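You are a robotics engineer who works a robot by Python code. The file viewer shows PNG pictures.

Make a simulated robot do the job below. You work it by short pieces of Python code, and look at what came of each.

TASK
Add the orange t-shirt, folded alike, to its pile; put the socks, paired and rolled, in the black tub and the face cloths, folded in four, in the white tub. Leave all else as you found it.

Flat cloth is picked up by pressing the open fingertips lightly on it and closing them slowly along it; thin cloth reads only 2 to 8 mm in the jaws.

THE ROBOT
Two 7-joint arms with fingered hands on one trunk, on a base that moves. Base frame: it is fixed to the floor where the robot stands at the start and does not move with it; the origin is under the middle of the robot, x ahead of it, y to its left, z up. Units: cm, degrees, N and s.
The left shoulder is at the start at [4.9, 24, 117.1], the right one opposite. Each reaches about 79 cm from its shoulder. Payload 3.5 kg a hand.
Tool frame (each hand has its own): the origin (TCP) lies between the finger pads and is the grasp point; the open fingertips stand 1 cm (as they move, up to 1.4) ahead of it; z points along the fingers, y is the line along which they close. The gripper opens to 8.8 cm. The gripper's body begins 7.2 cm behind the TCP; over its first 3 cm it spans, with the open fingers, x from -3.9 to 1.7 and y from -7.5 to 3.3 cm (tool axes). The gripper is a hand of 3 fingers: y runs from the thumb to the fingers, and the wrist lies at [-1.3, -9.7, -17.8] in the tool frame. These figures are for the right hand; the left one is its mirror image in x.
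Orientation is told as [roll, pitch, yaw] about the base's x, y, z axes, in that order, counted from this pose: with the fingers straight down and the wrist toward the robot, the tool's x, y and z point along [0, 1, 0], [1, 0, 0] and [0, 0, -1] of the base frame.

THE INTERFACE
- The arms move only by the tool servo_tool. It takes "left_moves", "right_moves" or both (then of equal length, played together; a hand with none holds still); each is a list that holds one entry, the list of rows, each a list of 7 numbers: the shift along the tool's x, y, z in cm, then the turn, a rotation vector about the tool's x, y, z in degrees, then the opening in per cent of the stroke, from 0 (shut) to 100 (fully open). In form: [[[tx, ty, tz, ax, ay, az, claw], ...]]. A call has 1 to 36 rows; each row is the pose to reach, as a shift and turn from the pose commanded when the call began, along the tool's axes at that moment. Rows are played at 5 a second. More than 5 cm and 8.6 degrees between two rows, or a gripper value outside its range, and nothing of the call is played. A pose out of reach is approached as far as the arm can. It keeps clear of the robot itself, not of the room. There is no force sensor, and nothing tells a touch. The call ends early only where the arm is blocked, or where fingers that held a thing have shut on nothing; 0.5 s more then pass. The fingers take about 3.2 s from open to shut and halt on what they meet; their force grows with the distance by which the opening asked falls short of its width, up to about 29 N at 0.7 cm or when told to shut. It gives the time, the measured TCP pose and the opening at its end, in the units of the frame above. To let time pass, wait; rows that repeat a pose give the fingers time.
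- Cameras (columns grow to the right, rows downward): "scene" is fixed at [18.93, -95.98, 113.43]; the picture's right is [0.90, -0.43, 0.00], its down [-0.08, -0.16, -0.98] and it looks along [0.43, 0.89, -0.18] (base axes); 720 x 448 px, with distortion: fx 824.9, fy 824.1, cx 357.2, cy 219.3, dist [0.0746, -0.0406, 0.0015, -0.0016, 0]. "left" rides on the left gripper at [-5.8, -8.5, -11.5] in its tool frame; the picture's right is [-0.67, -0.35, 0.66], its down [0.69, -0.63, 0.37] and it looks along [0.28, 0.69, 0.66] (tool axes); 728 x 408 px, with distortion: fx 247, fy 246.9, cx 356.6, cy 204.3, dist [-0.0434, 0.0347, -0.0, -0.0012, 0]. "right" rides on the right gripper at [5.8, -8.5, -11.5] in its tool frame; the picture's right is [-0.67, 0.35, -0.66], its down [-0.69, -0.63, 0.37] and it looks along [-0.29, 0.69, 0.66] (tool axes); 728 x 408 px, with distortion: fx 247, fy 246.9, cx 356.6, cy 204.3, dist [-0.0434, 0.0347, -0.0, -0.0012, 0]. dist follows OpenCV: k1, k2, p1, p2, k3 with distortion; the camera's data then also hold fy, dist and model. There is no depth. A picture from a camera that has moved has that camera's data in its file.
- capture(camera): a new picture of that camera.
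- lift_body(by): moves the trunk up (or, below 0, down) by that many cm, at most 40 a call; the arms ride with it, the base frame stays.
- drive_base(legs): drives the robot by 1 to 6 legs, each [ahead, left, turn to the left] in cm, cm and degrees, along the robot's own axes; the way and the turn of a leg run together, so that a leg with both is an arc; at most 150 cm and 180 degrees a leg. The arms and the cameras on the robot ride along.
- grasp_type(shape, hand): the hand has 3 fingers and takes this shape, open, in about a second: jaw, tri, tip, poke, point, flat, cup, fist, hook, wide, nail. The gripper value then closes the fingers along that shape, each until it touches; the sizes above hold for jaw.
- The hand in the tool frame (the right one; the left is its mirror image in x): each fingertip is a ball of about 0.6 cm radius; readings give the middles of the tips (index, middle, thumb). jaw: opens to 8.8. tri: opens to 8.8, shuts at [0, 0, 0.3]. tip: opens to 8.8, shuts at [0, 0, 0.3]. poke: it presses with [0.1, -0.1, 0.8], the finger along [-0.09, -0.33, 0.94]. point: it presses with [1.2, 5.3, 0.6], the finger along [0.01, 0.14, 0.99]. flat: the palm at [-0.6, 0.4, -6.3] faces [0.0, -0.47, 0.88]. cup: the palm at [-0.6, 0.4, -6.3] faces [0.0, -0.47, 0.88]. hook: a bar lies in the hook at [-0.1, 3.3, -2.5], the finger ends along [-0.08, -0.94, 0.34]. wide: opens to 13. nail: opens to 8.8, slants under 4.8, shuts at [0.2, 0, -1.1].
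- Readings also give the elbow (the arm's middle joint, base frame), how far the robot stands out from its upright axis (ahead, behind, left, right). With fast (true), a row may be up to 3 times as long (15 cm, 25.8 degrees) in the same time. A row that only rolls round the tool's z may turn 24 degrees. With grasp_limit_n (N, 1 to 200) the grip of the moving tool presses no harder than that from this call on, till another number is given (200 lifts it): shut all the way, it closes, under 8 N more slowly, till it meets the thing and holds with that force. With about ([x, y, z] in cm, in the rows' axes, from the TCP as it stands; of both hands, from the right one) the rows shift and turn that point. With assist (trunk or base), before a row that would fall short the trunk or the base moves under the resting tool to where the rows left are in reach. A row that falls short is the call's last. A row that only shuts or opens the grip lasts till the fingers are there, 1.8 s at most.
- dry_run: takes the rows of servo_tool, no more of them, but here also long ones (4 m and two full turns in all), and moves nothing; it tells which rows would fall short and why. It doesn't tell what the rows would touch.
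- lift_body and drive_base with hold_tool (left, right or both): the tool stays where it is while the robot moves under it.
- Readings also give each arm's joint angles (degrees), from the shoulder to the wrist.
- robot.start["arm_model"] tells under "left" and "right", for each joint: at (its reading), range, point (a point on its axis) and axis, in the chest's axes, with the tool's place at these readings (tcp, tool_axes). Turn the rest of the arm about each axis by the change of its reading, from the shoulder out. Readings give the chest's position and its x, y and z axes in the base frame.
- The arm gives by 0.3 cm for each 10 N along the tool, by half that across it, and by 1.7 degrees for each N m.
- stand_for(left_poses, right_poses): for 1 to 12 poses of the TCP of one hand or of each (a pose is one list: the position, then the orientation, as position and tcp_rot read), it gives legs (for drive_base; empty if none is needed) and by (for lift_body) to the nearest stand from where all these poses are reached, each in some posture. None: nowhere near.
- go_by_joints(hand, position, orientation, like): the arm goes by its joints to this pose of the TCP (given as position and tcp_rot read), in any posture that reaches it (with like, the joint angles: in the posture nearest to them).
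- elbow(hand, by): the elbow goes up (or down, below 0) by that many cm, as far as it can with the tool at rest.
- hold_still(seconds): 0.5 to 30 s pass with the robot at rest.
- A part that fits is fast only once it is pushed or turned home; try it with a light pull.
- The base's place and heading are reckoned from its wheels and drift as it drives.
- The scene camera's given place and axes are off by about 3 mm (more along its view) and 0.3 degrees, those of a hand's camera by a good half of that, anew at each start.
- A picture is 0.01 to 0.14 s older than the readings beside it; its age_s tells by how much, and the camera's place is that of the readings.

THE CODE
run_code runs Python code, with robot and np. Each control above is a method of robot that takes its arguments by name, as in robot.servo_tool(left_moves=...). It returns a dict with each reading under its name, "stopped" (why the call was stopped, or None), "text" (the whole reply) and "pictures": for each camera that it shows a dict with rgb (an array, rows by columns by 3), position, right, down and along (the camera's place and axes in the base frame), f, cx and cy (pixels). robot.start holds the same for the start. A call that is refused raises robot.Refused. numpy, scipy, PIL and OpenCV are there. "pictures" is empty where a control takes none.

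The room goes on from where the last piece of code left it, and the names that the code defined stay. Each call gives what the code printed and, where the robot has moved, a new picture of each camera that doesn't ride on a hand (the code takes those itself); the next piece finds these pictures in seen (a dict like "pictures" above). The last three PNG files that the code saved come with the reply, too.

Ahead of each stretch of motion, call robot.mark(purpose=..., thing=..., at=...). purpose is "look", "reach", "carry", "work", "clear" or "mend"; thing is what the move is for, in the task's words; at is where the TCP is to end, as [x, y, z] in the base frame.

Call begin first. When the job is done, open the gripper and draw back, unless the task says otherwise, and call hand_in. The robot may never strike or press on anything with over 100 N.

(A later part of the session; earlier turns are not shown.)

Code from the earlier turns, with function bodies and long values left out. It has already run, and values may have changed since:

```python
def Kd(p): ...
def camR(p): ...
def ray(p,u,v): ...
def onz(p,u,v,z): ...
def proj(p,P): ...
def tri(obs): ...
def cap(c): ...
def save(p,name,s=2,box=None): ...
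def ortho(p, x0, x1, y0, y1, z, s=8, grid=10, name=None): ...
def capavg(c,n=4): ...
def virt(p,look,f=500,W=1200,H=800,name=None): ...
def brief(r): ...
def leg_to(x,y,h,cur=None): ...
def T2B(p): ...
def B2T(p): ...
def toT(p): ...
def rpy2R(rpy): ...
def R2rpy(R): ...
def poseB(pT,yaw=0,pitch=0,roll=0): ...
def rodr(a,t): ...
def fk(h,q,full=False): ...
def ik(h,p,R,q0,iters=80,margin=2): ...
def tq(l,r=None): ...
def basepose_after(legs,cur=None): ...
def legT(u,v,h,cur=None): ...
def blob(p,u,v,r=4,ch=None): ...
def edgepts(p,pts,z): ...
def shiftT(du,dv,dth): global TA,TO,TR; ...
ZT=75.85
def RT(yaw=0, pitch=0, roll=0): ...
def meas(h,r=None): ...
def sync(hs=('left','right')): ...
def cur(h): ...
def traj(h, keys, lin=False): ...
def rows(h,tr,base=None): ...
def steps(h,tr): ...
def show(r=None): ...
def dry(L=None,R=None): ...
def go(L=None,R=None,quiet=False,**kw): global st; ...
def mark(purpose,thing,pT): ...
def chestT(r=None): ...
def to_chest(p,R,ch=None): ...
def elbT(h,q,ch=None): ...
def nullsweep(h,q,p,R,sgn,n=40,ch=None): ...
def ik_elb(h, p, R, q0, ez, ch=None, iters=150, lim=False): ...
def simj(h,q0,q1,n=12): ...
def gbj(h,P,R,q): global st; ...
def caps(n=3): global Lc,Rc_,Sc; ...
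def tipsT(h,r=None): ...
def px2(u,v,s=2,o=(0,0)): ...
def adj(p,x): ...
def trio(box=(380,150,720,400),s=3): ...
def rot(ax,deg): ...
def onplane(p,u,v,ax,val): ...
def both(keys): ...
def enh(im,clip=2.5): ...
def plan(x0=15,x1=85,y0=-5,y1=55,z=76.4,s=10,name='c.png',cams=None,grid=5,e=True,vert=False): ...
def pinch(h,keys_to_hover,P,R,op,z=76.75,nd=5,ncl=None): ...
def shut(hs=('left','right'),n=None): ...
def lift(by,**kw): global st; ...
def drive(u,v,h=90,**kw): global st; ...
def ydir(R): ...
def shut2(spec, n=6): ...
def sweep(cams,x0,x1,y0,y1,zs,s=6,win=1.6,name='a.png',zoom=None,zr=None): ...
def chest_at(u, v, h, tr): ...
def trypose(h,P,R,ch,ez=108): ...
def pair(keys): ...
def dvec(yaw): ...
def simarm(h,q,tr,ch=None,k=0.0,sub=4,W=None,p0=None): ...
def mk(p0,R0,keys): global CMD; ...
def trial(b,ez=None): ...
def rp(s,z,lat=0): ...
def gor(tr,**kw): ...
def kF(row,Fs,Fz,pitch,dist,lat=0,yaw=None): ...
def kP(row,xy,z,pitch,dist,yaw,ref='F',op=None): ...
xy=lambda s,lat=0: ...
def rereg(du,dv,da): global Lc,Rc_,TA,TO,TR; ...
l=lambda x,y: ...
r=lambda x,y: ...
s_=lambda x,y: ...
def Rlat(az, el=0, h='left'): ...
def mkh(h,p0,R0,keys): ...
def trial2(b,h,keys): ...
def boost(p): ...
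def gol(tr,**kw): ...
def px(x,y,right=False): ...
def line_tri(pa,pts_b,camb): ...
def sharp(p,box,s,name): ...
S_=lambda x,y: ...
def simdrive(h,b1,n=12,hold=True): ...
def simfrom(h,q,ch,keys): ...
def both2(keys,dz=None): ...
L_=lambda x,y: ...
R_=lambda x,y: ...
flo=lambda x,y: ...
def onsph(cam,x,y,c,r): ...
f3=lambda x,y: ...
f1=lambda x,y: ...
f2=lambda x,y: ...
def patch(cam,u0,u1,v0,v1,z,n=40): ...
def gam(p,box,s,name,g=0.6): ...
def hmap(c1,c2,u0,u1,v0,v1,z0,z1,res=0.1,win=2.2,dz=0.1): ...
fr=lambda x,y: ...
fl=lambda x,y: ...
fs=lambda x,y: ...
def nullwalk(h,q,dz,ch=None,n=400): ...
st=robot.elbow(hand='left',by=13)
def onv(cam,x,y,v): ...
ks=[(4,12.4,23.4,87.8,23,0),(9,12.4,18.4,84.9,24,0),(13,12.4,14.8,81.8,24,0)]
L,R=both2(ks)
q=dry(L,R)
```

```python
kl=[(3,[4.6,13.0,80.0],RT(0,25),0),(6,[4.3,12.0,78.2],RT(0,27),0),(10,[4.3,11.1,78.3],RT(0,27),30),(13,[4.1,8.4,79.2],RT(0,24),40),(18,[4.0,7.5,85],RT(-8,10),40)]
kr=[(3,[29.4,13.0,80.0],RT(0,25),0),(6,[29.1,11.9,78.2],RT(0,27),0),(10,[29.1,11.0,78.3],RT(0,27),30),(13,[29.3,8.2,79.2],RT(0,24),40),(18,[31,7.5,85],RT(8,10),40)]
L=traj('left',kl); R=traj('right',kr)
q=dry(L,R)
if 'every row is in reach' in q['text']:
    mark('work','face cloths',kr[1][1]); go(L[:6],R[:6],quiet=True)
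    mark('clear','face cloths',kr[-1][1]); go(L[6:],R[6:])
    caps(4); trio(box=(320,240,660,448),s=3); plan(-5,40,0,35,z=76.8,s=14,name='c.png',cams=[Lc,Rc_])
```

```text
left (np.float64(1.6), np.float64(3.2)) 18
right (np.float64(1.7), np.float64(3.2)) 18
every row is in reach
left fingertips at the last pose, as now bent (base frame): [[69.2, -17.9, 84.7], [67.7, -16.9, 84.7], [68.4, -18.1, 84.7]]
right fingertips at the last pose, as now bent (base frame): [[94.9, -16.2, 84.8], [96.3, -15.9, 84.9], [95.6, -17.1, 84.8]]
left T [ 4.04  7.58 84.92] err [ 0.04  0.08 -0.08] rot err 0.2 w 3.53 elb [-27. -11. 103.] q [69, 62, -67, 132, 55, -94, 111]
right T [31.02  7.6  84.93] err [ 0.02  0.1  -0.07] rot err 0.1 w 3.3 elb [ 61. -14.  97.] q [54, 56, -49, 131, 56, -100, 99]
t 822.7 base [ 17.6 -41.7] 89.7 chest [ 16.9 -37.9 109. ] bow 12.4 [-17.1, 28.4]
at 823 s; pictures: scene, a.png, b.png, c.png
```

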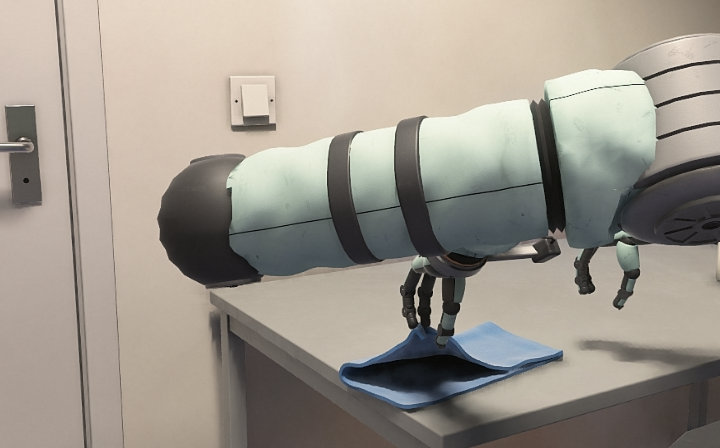

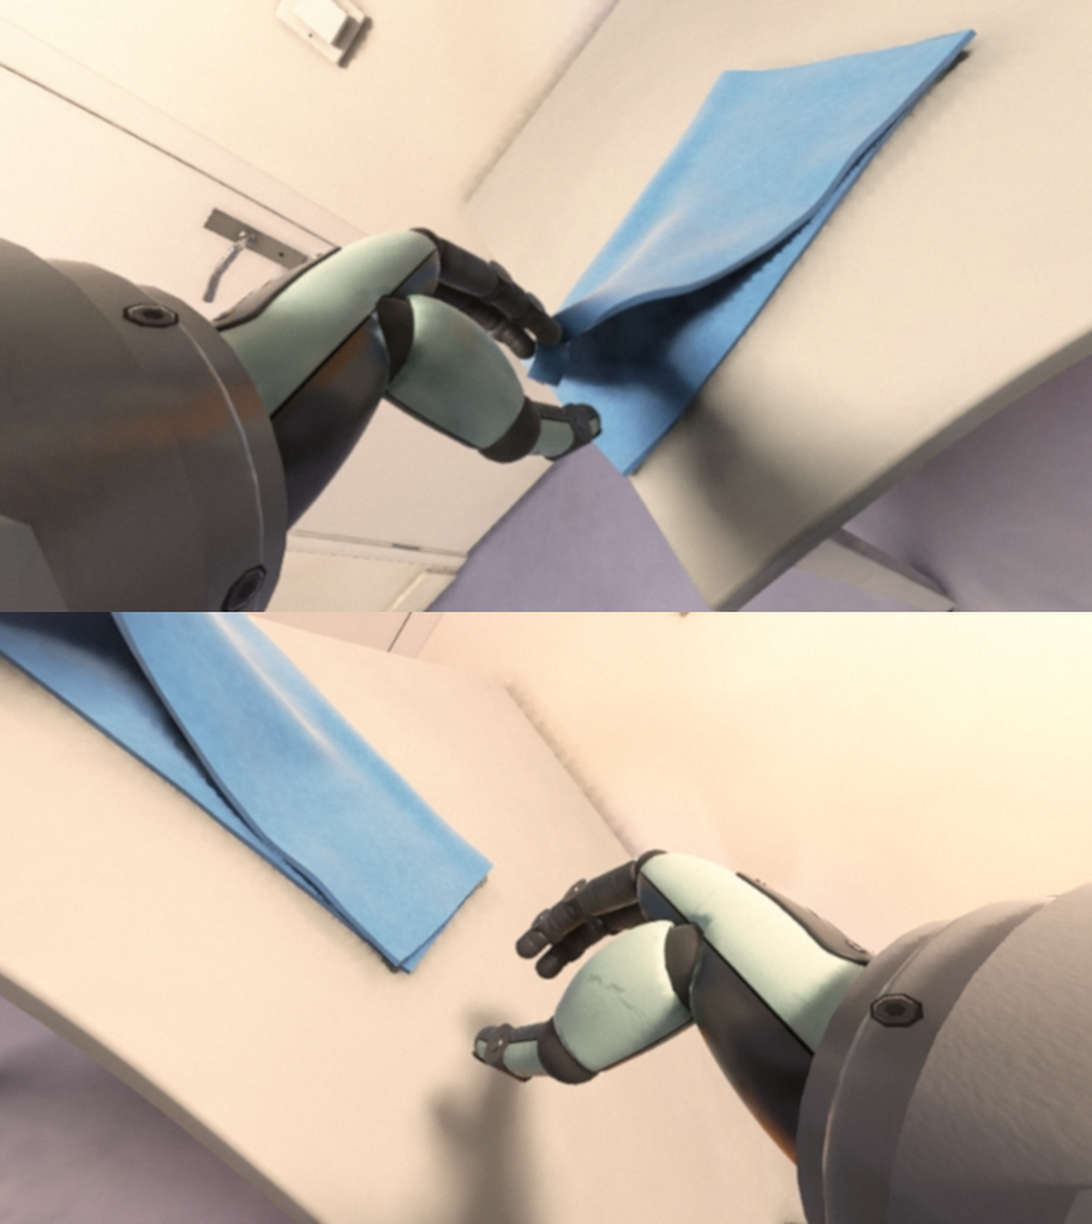

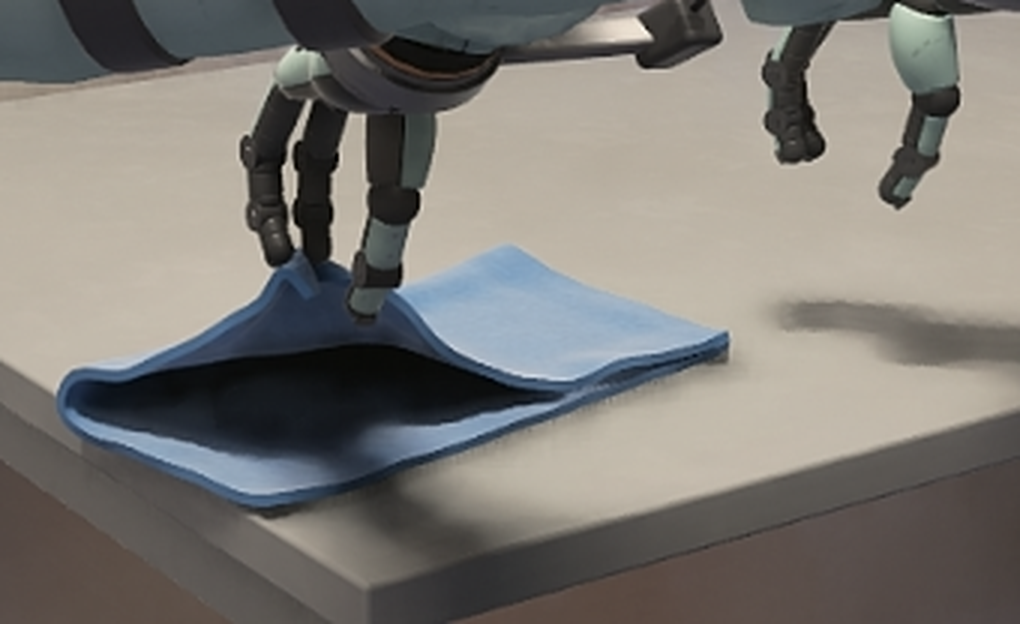

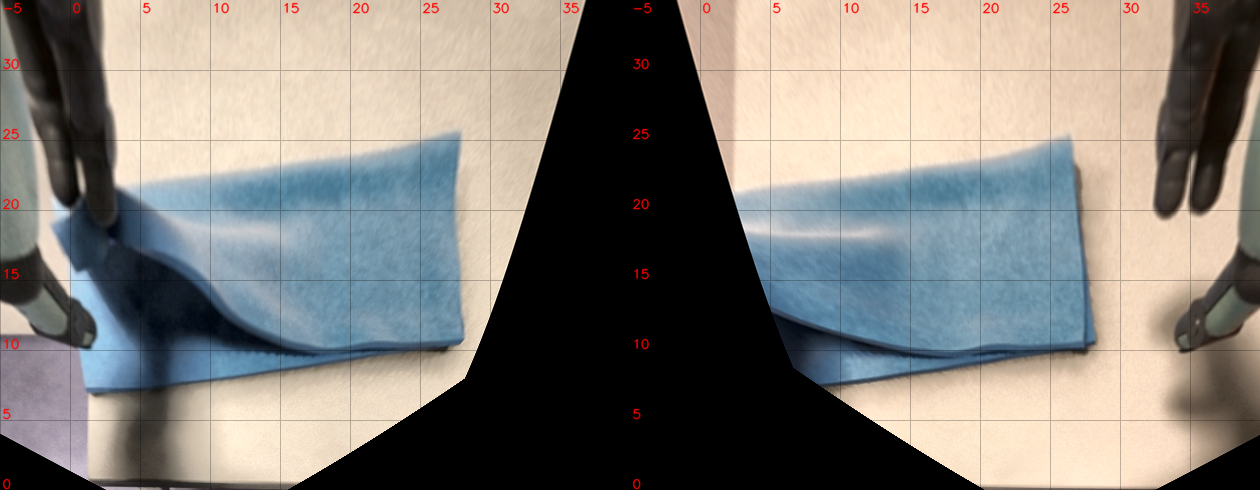

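```python
caps(8)
gam(Lc,(310,180,420,290),9,'a.png',0.7); gam(Sc,(385,290,465,360),12,'b.png',0.7); print(st['left_fingertips'], tipsT('left').round(1))
```

```text
[[-0.51, 2.09, 0.29], [0.98, 2.3, 0.28], [0.07, -2.41, 0.2]] [[ 4.8  9.6 85. ]
 [ 3.4 10.  85. ]
 [ 3.6  5.3 84.3]]
at 823 s; pictures: a.png, b.png
```

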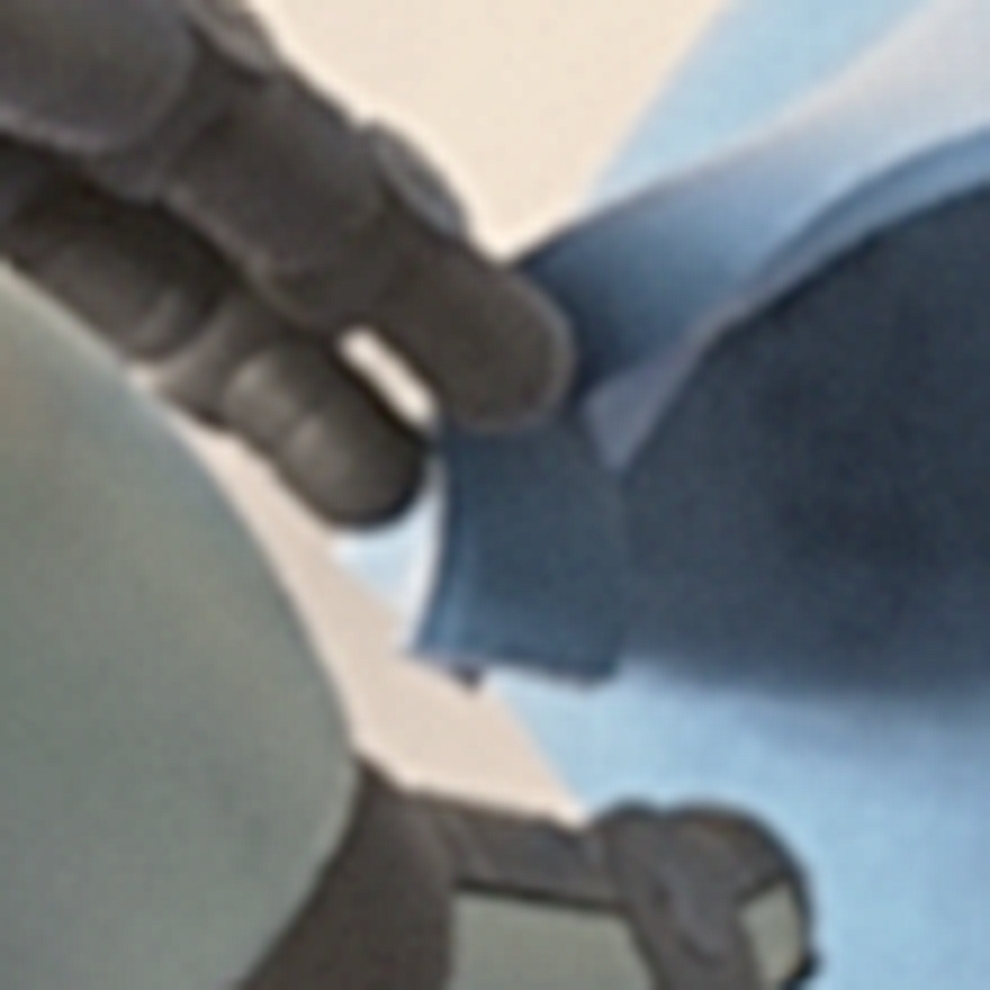

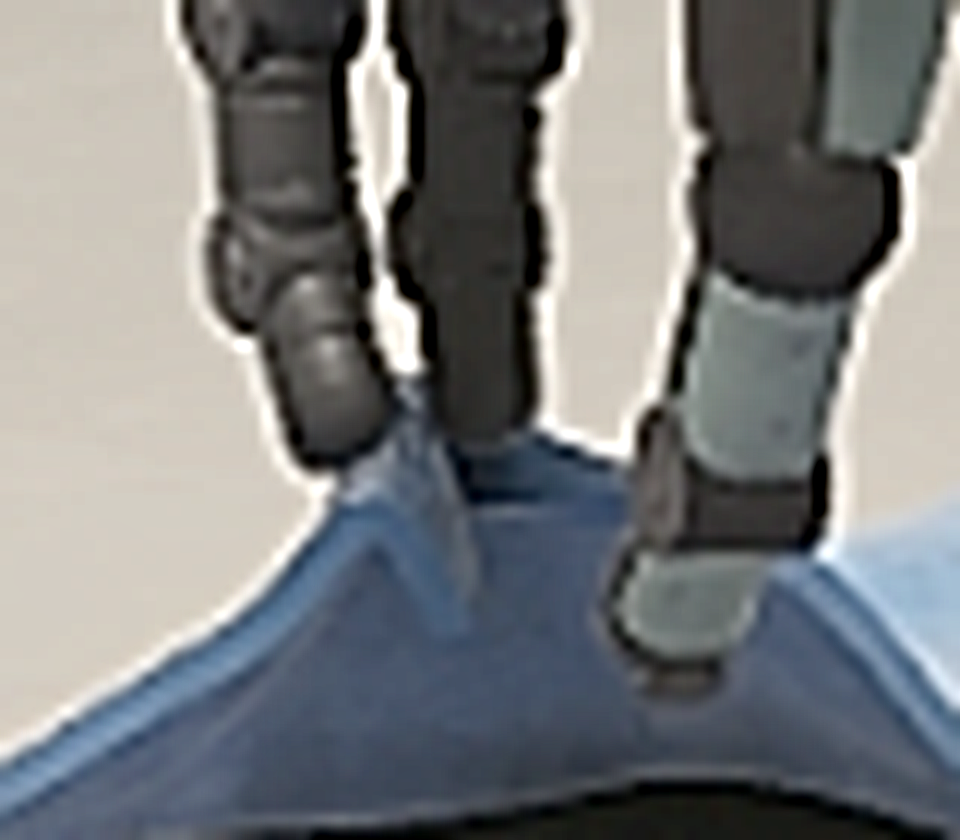

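```python
kl=[kP(5,(3.0,8.8),5.0,6,4.7,-24),kP(10,(2.5,8.6),2.3,4,4.7,-35)]
kr=[(6,[22,10.5,85],RT(42,14),20),kP(12,(10.6,11.8),5.5,18,2.0,66,ref='T'),kP(15,(9.3,11.8),2.6,19,2.0,70,ref='T'),kP(18,(9.2,11.8),1.3,19,2.0,70,ref='T')]
L=traj('left',kl); R=traj('right',kr)
for h,tr in (('left',L),('right',R)):
    o=simarm(h,st[h+'_joint angles'],tr); print(h,[x[1].round(0).tolist() for x in o[::4]],round(max(x[2] for x in o),2),o[-1][0].round(0))
q=dry(L+[L[-1]]*8,R)
if 'every row is in reach' in q['text']:
    mark('mend','face cloths',kr[-1][1]); go(L,R)
    caps(4); trio(box=(320,240,660,448),s=3); plan(-5,40,0,35,z=76.8,s=14,name='c.png',cams=[Lc,Rc_]); print(tipsT('right').round(2))
```

```text
left [[-28.0, -11.0, 103.0], [-30.0, -13.0, 104.0], [-30.0, -14.0, 104.0]] 0.0 [ 65.  71. -74. 122.  51. -49.  65.]
right [[61.0, -13.0, 97.0], [59.0, -11.0, 97.0], [53.0, -8.0, 97.0], [49.0, -6.0, 97.0], [47.0, -6.0, 96.0]] 0.0 [ 70.  30. -67.  83.  81. -33.  -2.]
left (np.float64(1.1), np.float64(3.3)) 18
right (np.float64(2.6), np.float64(5.7)) 18
every row is in reach
left fingertips at the last pose, as now bent (base frame): [[67.4, -17.1, 78.1], [66.2, -16.2, 78.1], [64.4, -20.7, 77.9]]
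right fingertips at the last pose, as now bent (base frame): [[70.4, -12.7, 78.2], [70.9, -11.4, 78.2], [74.9, -13.7, 76.6]]
left T [ 1.13  6.78 78.24] err [-0.01  0.12 -0.05] rot err 0.4 w 3.42 elb [-30. -14. 105.] q [66, 71, -74, 122, 51, -49, 66]
right T [ 8.37 12.22 77.77] err [-0.04  0.13  0.01] rot err 0.1 w 0.78 elb [48. -6. 96.] q [70, 30, -66, 84, 81, -34, -2]
t 827.4 base [ 17.6 -41.7] 89.7 chest [ 16.8 -37.9 109. ] bow 12.4 [-17.1, 28.4]
[[ 7.21 12.12 77.73]
 [ 7.71 13.42 77.85]
 [ 9.19 11.92 77.28]]
at 827 s; pictures: scene, a.png, b.png, c.png
```

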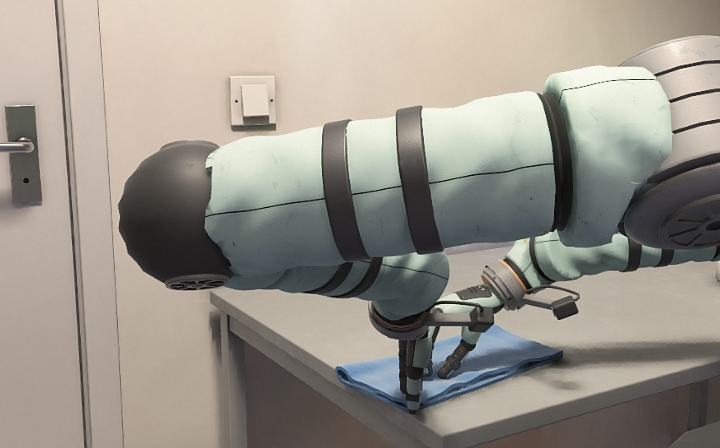

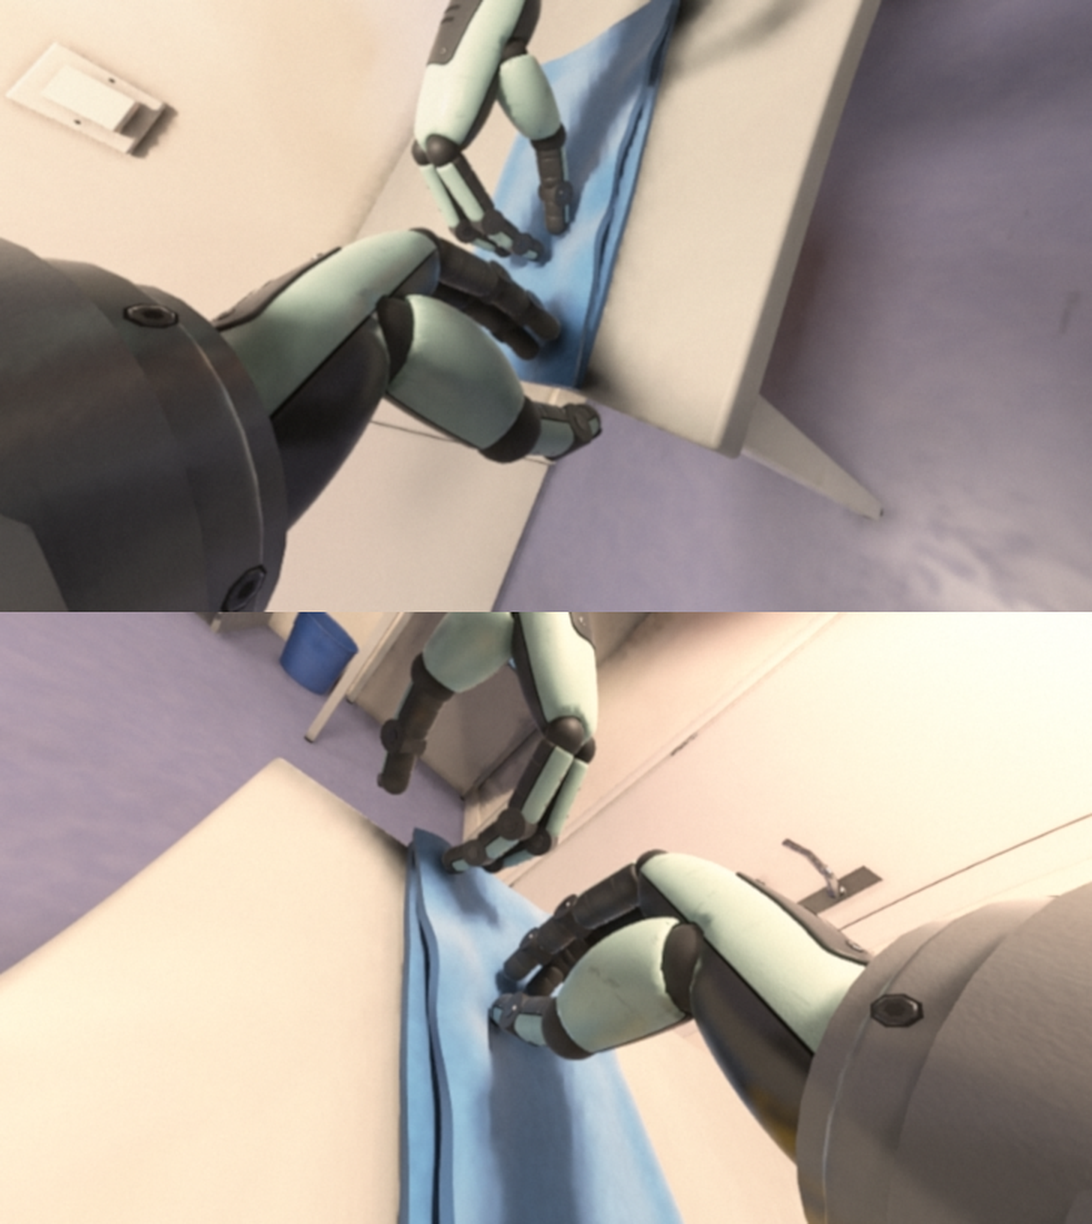

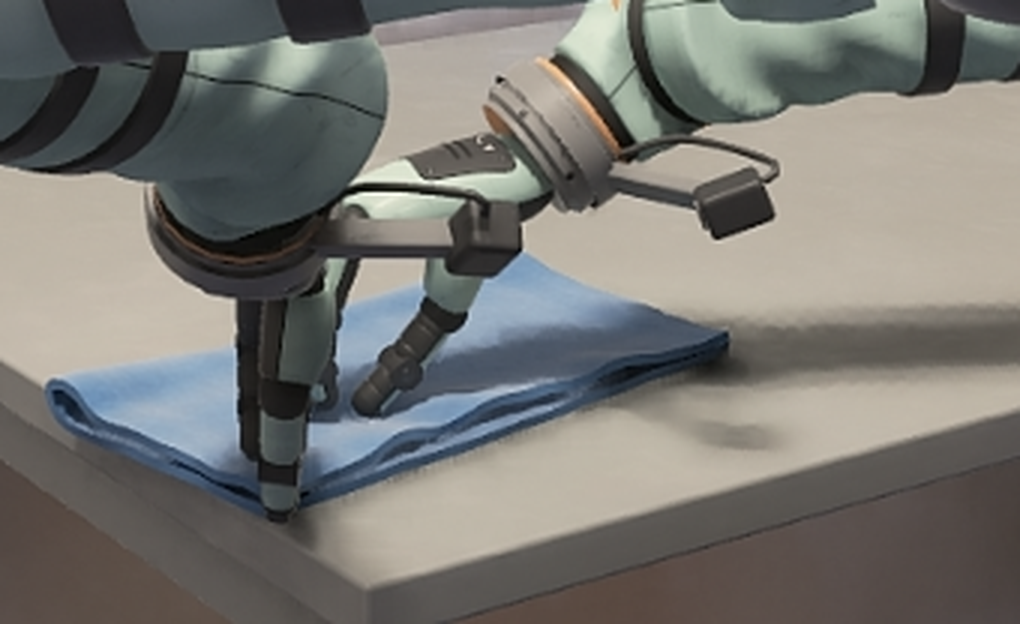

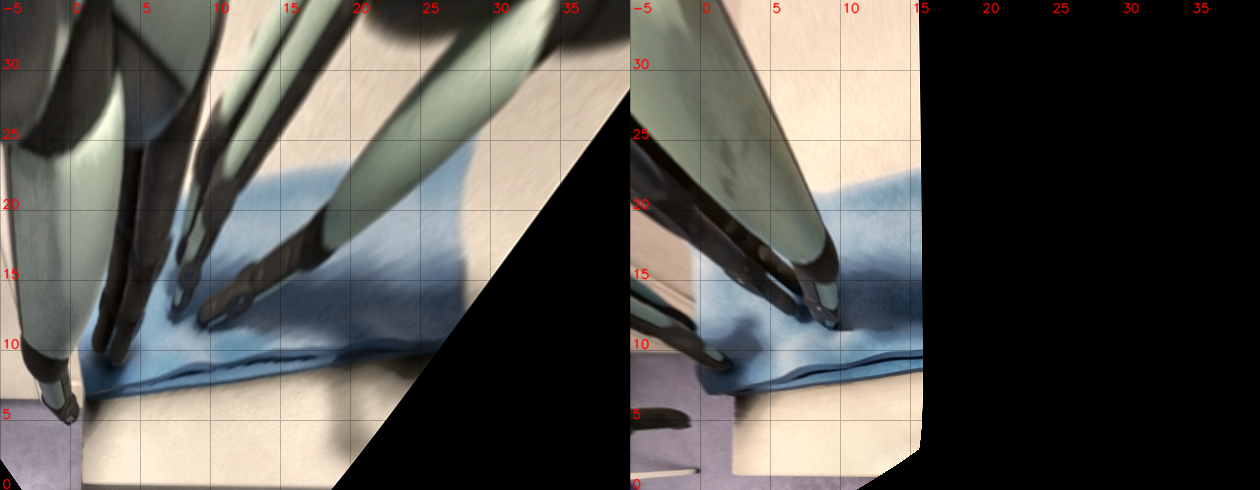

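```python
kl=[(4,[0.2,6.2,81.5],RT(-40,8),45),(12,[-4,4,86],RT(-56,20),60)]
kr=[(4,None,None,None),kP(8,(7.3,11.65),1.3,19,2.0,70,ref='T'),kP(11,(7.6,11.7),4.0,18,2.2,68,ref='T'),(16,[17,10,86],RT(52,10),25),(23,[34,4,92],RT(35,0),38)]
L=traj('left',kl); R=traj('right',kr)
q=dry(L+[L[-1]]*11,R)
if 'every row is in reach' in q['text']:
    mark('work','face cloths',kr[1][1]); go(L[:8],R[:8],quiet=True)
    mark('clear','face cloths',kr[-1][1]); go(L[8:],R[8:])
    caps(4); trio(box=(300,240,640,448),s=3); plan(-8,37,0,35,z=76.6,s=14,name='c.png',cams=[Lc,Rc_])
```

```text
left (np.float64(0.9), np.float64(2.5)) 23
right (np.float64(3.0), np.float64(3.6)) 23
every row is in reach
left fingertips at the last pose, as now bent (base frame): [[62.9, -20.5, 86.4], [62.0, -19.5, 86.4], [58.9, -22.8, 84.9]]
right fingertips at the last pose, as now bent (base frame): [[97.6, -19.7, 91.5], [98.8, -18.9, 91.6], [99.2, -21.0, 91.7]]
left T [-3.95  4.17 86.  ] err [0.05 0.17 0.  ] rot err 0.2 w 5.26 elb [-36. -23. 110.] q [49, 92, -56, 125, 108, -17, -22]
right T [33.97  4.17 91.93] err [-0.03  0.17 -0.07] rot err 0.1 w 3.19 elb [ 66. -16. 110.] q [72, 80, -55, 132, 88, -70, 60]
t 835.0 base [ 17.6 -41.7] 89.7 chest [ 16.9 -38.  109. ] bow 12.4 [-17.1, 28.4]
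at 835 s; pictures: scene, a.png, b.png, c.png
```

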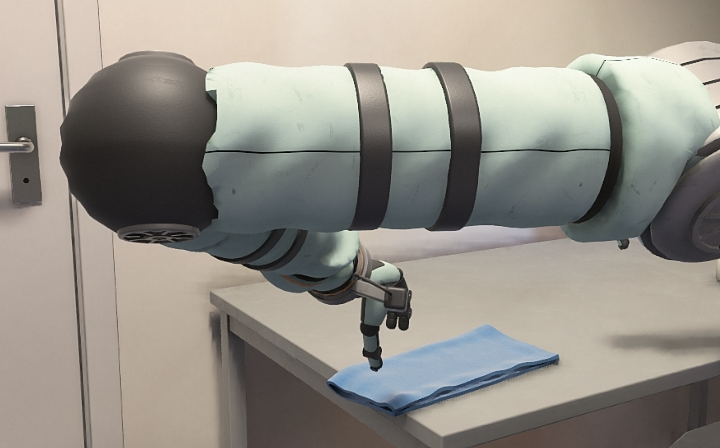

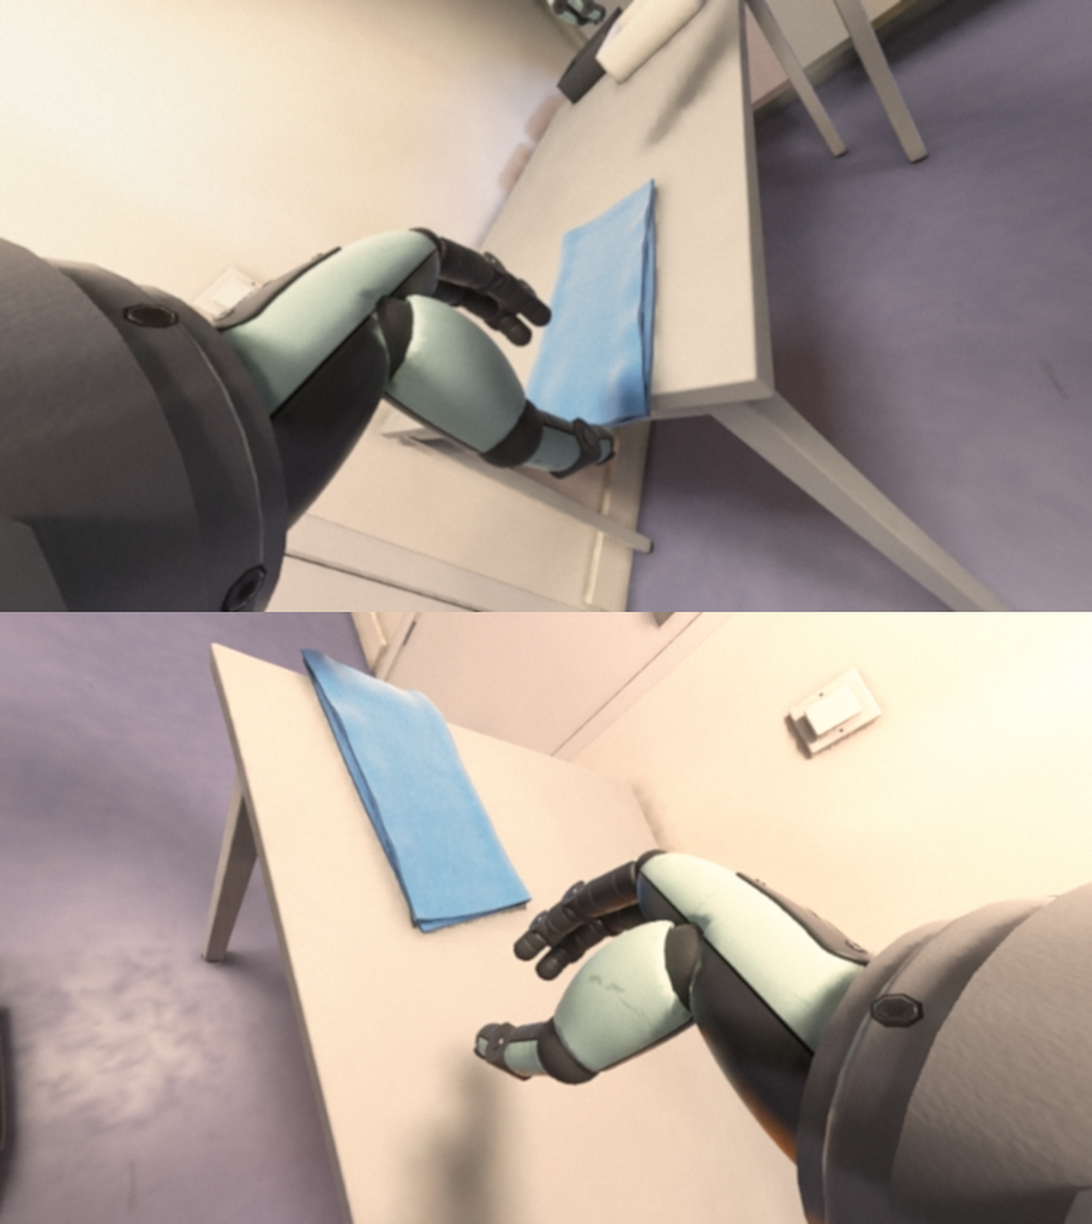

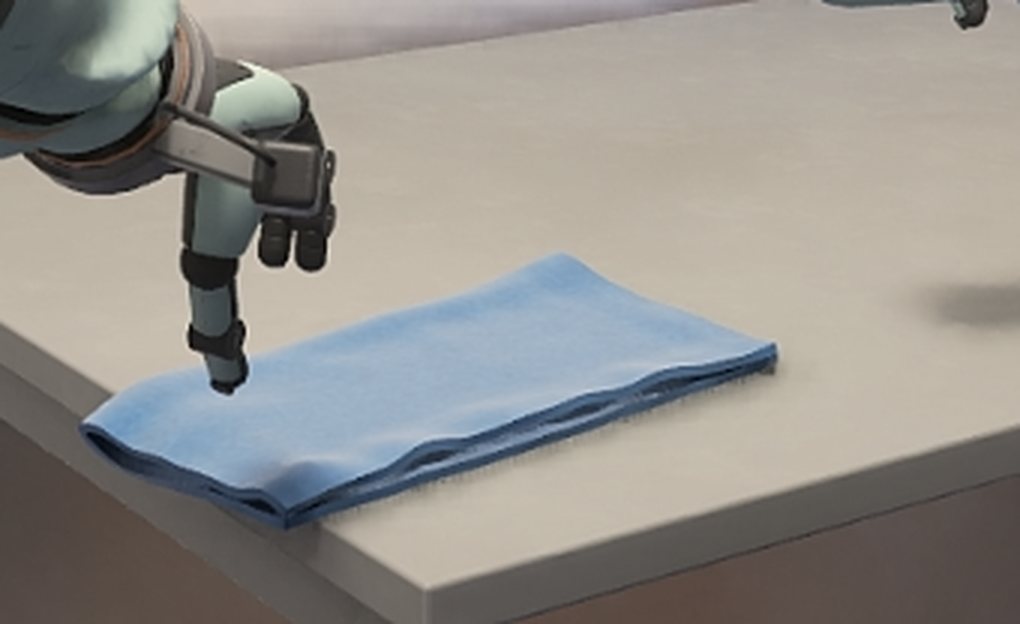

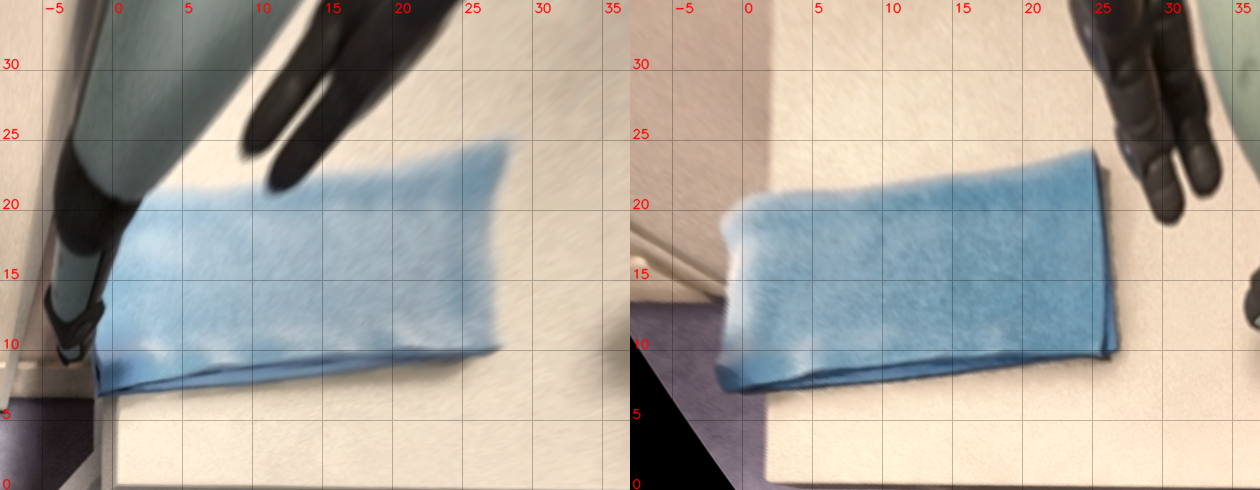

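```python
ax=np.array([0.9945,0.1045]); YW=-84; E0=np.array([0.8,13.9])   # table edge on the strip's centre line
def S(s): return E0+s*ax
def keys2():
    a=[kP(6,S(-7.0),4.0,34,7.2,-70,ref='T'),kP(11,S(-6.5),-1.8,54,7.8,-80,ref='T'),kP(14,S(-4.0),-3.6,62,7.8,YW,ref='T'),kP(17,S(-1.1),-3.4,66,7.0,YW,ref='T'),
       kP(21,S(-1.0),-0.6,64,4.6,YW,ref='T'),kP(24,S(-1.0),1.0,62,4.0,YW,ref='T'),kP(28,S(0.6),1.3,60,3.6,YW,ref='T'),kP(32,S(0.6),1.3,60,2,YW,ref='T')]
    b=[(38,[*S(2.5),82.0],RT(YW,44),0),(44,[*S(7.5),86.0],RT(YW,22),0),(50,[*S(14),86.5],RT(YW,0),0),(55,[*S(19),84.0],RT(YW,-18),0),(60,[*S(22),79.8],RT(YW,-30),0)]
    return a+b
c0,R0_=chestT()
for base in [(17.6,-31),(22,-31),(14,-31),(17.6,-35)]:
  for dz in (0,-12,-22):
    sh=np.array([base[0]-17.6,base[1]+41.7,0]); ch=(c0+sh,R0_)
    q1,e=nullwalk('left',st['left_joint angles'],dz,ch) if dz else (np.array(st['left_joint angles']),None)
    a,B=fk('left',q1); t=mkh('left',ch[0]+ch[1]@a,ch[1]@B,keys2()); o=simarm('left',q1,t,ch)
    print(base,dz,'err %.1f'%max(x[2] for x in o),[(o[i][0].round(0).astype(int).tolist(),o[i][1].round(0).astype(int).tolist()) for i in (16,43,59)])
```

```text
(17.6, -31) 0 err 0.9 [([22, 28, -7, 72, 164, -100, -73], [-20, -15, 82]), ([41, 49, -27, 112, 114, -70, -22], [-26, -6, 92]), ([85, 16, -68, 77, 104, -100, 22], [-4, 8, 101])]
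(17.6, -31) -12 err 0.5 [([21, 28, -7, 72, 164, -100, -73], [-20, -15, 82]), ([41, 49, -27, 112, 114, -70, -21], [-26, -6, 92]), ([85, 16, -68, 77, 104, -100, 22], [-4, 8, 101])]
(17.6, -31) -22 err 0.0 [([21, 22, 2, 72, 159, -107, -65], [-17, -15, 81]), ([37, 39, -16, 112, 112, -85, -16], [-23, -7, 88]), ([79, 13, -59, 76, 100, -109, 24], [-3, 7, 98])]
(22, -31) 0 err 1.4 [([22, 26, 4, 67, 164, -114, -63], [-15, -14, 82]), ([33, 42, -10, 110, 119, -89, -20], [-20, -9, 88]), ([75, 21, -58, 85, 102, -112, 25], [-3, 6, 97])]
(22, -31) -12 err 1.3 [([22, 26, 4, 67, 164, -114, -63], [-15, -14, 82]), ([33, 42, -10, 110, 119, -89, -19], [-20, -9, 88]), ([75, 20, -58, 85, 102, -112, 25], [-3, 6, 97])]
(22, -31) -22 err 0.3 [([22, 25, 5, 67, 164, -115, -62], [-15, -14, 82]), ([33, 41, -10, 110, 119, -90, -19], [-20, -9, 88]), ([75, 20, -57, 85, 101, -113, 25], [-3, 6, 97])]
(14, -31) 0 err 0.6 [([22, 29, -15, 74, 164, -90, -79], [-24, -14, 82]), ([50, 52, -40, 112, 111, -57, -21], [-30, -3, 95]), ([92, 11, -76, 68, 108, -92, 19], [-4, 8, 104])]
(14, -31) -12 err 0.0 [([22, 28, -13, 74, 163, -91, -78], [-23, -14, 82]), ([48, 50, -37, 112, 110, -60, -19], [-29, -4, 94]), ([91, 11, -73, 68, 107, -94, 20], [-4, 8, 103])]
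(14, -31) -22 err 0.0 [([21, 19, 0, 74, 154, -101, -67], [-19, -15, 80]), ([39, 35, -20, 111, 106, -82, -13], [-24, -6, 87]), ([82, 7, -59, 68, 99, -108, 22], [-3, 6, 99])]
(17.6, -35) 0 err 0.9 [([30, 26, -5, 60, 164, -105, -71], [-18, -14, 83]), ([45, 44, -25, 102, 117, -75, -24], [-24, -8, 91]), ([86, 13, -65, 64, 103, -101, 13], [-2, 3, 101])]
(17.6, -35) -12 err 0.6 [([30, 26, -5, 60, 164, -105, -71], [-18, -14, 83]), ([45, 44, -25, 102, 117, -75, -24], [-24, -8, 91]), ([86, 13, -65, 64, 103, -101, 13], [-2, 3, 101])]
(17.6, -35) -22 err 0.0 [([30, 21, 2, 60, 159, -110, -66], [-16, -14, 82]), ([42, 36, -17, 102, 114, -86, -20], [-21, -9, 88]), ([81, 10, -56, 64, 99, -108, 14], [-1, 3, 99])]
at 835 s; pictures: none, as the robot has not moved
```

```python
YW=-81
mark('reach','face cloths',[*S(0.3),75.5])
drive(15,-33,90); st=robot.elbow(hand='left',by=-22); show()
kl=[kP(6,S(-7.2),4.0,34,7.2,-70,ref='T'),kP(11,S(-6.5),-1.8,52,7.6,-78,ref='T'),kP(14,S(-4.0),-3.3,60,7.6,YW,ref='T'),kP(17,S(-1.3),-3.1,63,6.8,YW,ref='T')]
kr=[(14,[42,9,90],RT(52,4),38)]
L=traj('left',kl); R=traj('right',kr)
for h,tr in (('left',L),('right',R)):
    o=simarm(h,st[h+'_joint angles'],tr); print(h,[x[1].round(0).tolist() for x in o[::4]],round(max(x[2] for x in o),2),o[-1][0].round(0))
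q=dry(L,R+[R[-1]]*3)
if 'every row is in reach' in q['text']:
    go(L[:11],R[:11])
    caps(4); trio(box=(300,240,640,448),s=3); plan(-8,37,0,35,z=75.85,s=14,name='c.png',cams=[Lc,Rc_])
```

```text
left T [-6.81 12.83 85.94] err [-0.01 -0.01 -0.06] rot err 0.2 w 5.26 elb [-31. -19.  88.] q [17, 46, 2, 123, 99, -78, -3]
right T [31.15 12.97 91.94] err [ 0.04  0.01 -0.04] rot err 0.0 w 3.19 elb [ 63.  -7. 110.] q [72, 80, -55, 132, 88, -70, 60]
t 838.4 base [ 13.9 -32.6] 89.8 chest [ 14.2 -29.2 109.1] bow 12.3 [-17.1, 28.4]
left [[-30.0, -18.0, 87.0], [-27.0, -18.0, 84.0], [-24.0, -19.0, 82.0], [-21.0, -17.0, 81.0], [-19.0, -16.0, 81.0]] 0.0 [ 23.  19.   2.  74. 149. -99. -67.]
right [[64.0, -8.0, 110.0], [66.0, -12.0, 112.0], [67.0, -16.0, 114.0], [67.0, -18.0, 116.0]] 0.0 [ 52. 106. -51. 129. 118. -36. -12.]
left (np.float64(1.1), np.float64(3.9)) 17
right (np.float64(0.8), np.float64(1.2)) 17
every row is in reach
left fingertips at the last pose, as now bent (base frame): [[66.9, -11.6, 78.6], [66.6, -10.3, 78.6], [63.9, -11.7, 72.8]]
right fingertips at the last pose, as now bent (base frame): [[104.4, -14.1, 89.7], [105.1, -12.9, 89.8], [108.3, -16.4, 89.6]]
left T [-3.61 13.73 77.17] err [-0.    0.07 -0.06] rot err 0.1 w 6.44 elb [-23. -18.  82.] q [19, 27, 3, 86, 142, -92, -59]
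right T [39.71  9.89 90.37] err [ 0.05  0.05 -0.05] rot err 0.3 w 3.19 elb [ 67. -17. 115.] q [55, 102, -50, 132, 105, -40, 9]
t 841.6 base [ 13.9 -32.6] 89.8 chest [ 14.3 -29.2 109. ] bow 12.3 [-17.1, 28.4]
at 842 s; pictures: scene, a.png, b.png, c.png
```

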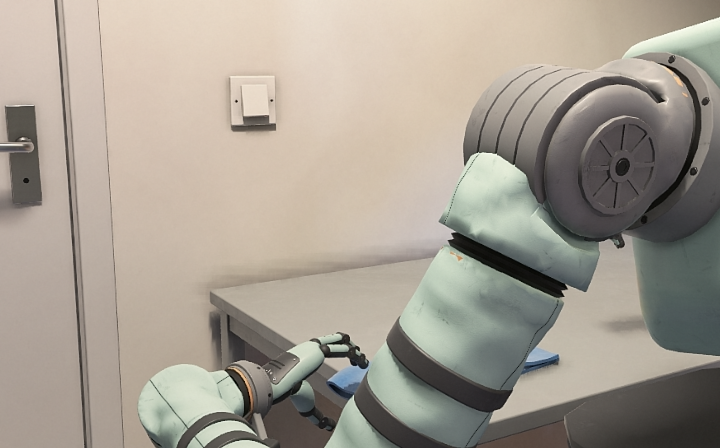

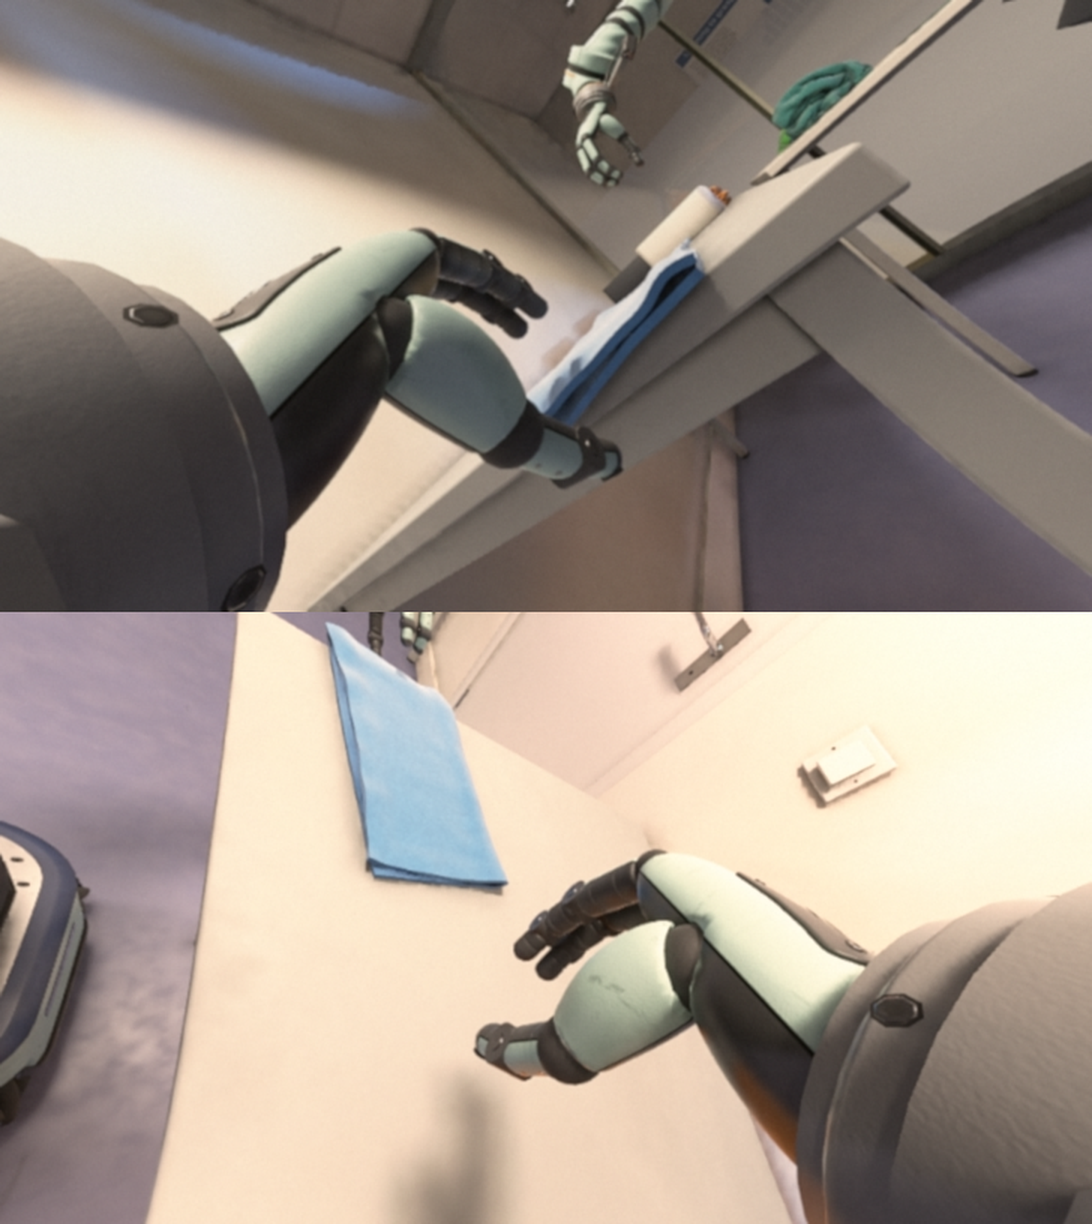

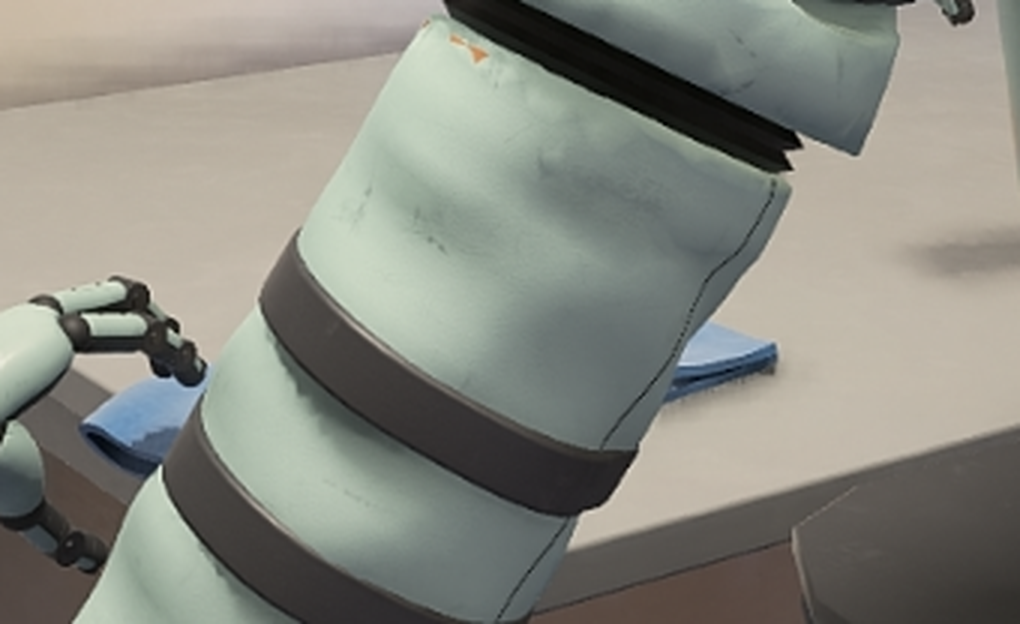

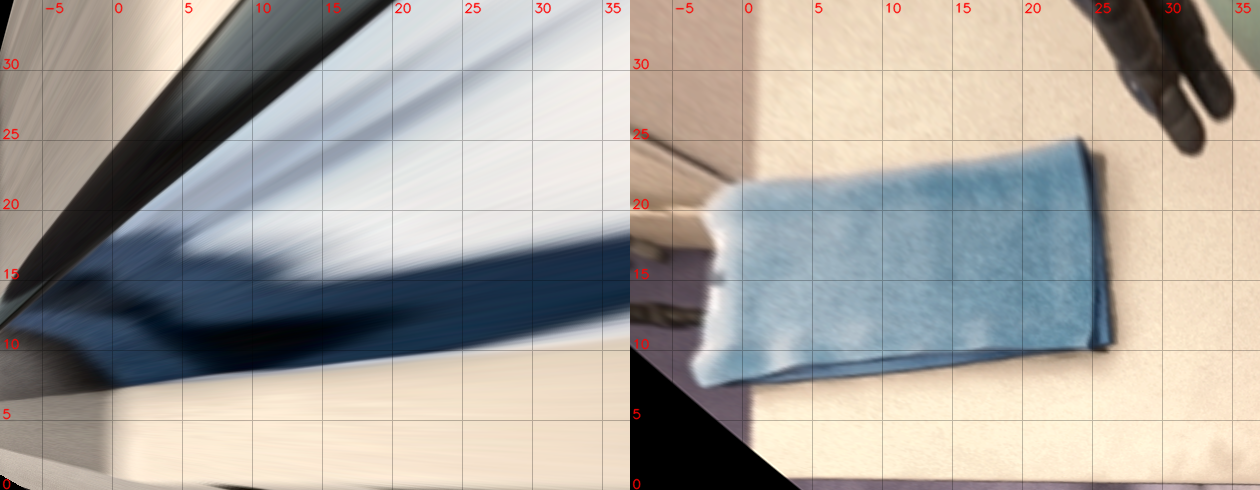

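```python
E0=np.array([0.6,14.2])
kl=[kP(3,S(-3.8),-3.2,60,7.4,YW,ref='T'),kP(6,S(-1.2),-2.9,63,6.6,YW,ref='T'),kP(9,S(-1.0),-0.6,63,4.8,YW,ref='T'),kP(12,S(-0.9),1.0,62,4.0,YW,ref='T'),kP(16,S(0.8),1.3,60,3.6,YW,ref='T'),kP(20,S(0.8),1.3,60,2.0,YW,ref='T'),kP(22,S(0.8),1.3,60,1.8,YW,ref='T',op=0),kP(24,S(0.8),1.3,60,1.8,YW,ref='T',op=0)]
L=traj('left',kl); R=traj('right',[(3,[42,9,90],RT(52,4),38)])
q=dry(L,R+[R[-1]]*21)
if 'every row is in reach' in q['text']:
    mark('reach','face cloths',kl[-1][1]); go(L,R,grasp_limit_n=12)
    caps(4); trio(box=(300,240,640,448),s=3); plan(-8,37,0,35,z=76.6,s=14,name='c.png',cams=[Rc_]); print(st['left_fingertips'])
```

```text
left (np.float64(0.9), np.float64(2.8)) 24
right (np.float64(0.8), np.float64(1.2)) 24
every row is in reach
left fingertips at the last pose, as now bent (base frame): [[68.1, -11.2, 81.2], [67.8, -9.8, 81.2], [64.3, -11.4, 74.6]]
right fingertips at the last pose, as now bent (base frame): [[104.4, -14.1, 89.7], [105.1, -12.9, 89.8], [108.3, -16.4, 89.6]]
left T [ 1.66 14.42 78.03] err [ 0.07  0.11 -0.05] rot err 0.1 w 0.7 elb [-19. -16.  81.] q [22, 20, 1, 81, 144, -93, -62]
right T [42.02  9.09 89.96] err [ 0.02  0.09 -0.04] rot err 0.2 w 3.19 elb [ 67. -19. 117.] q [51, 107, -51, 130, 118, -35, -12]
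t 847.1 base [ 13.9 -32.6] 89.8 chest [ 14.3 -29.2 109. ] bow 12.3 [-17.1, 28.4]
[[-0.41, 0.84, 0.26], [0.85, 0.7, 0.2], [-0.01, -0.71, 0.17]]
at 847 s; pictures: scene, a.png, b.png, c.png
```

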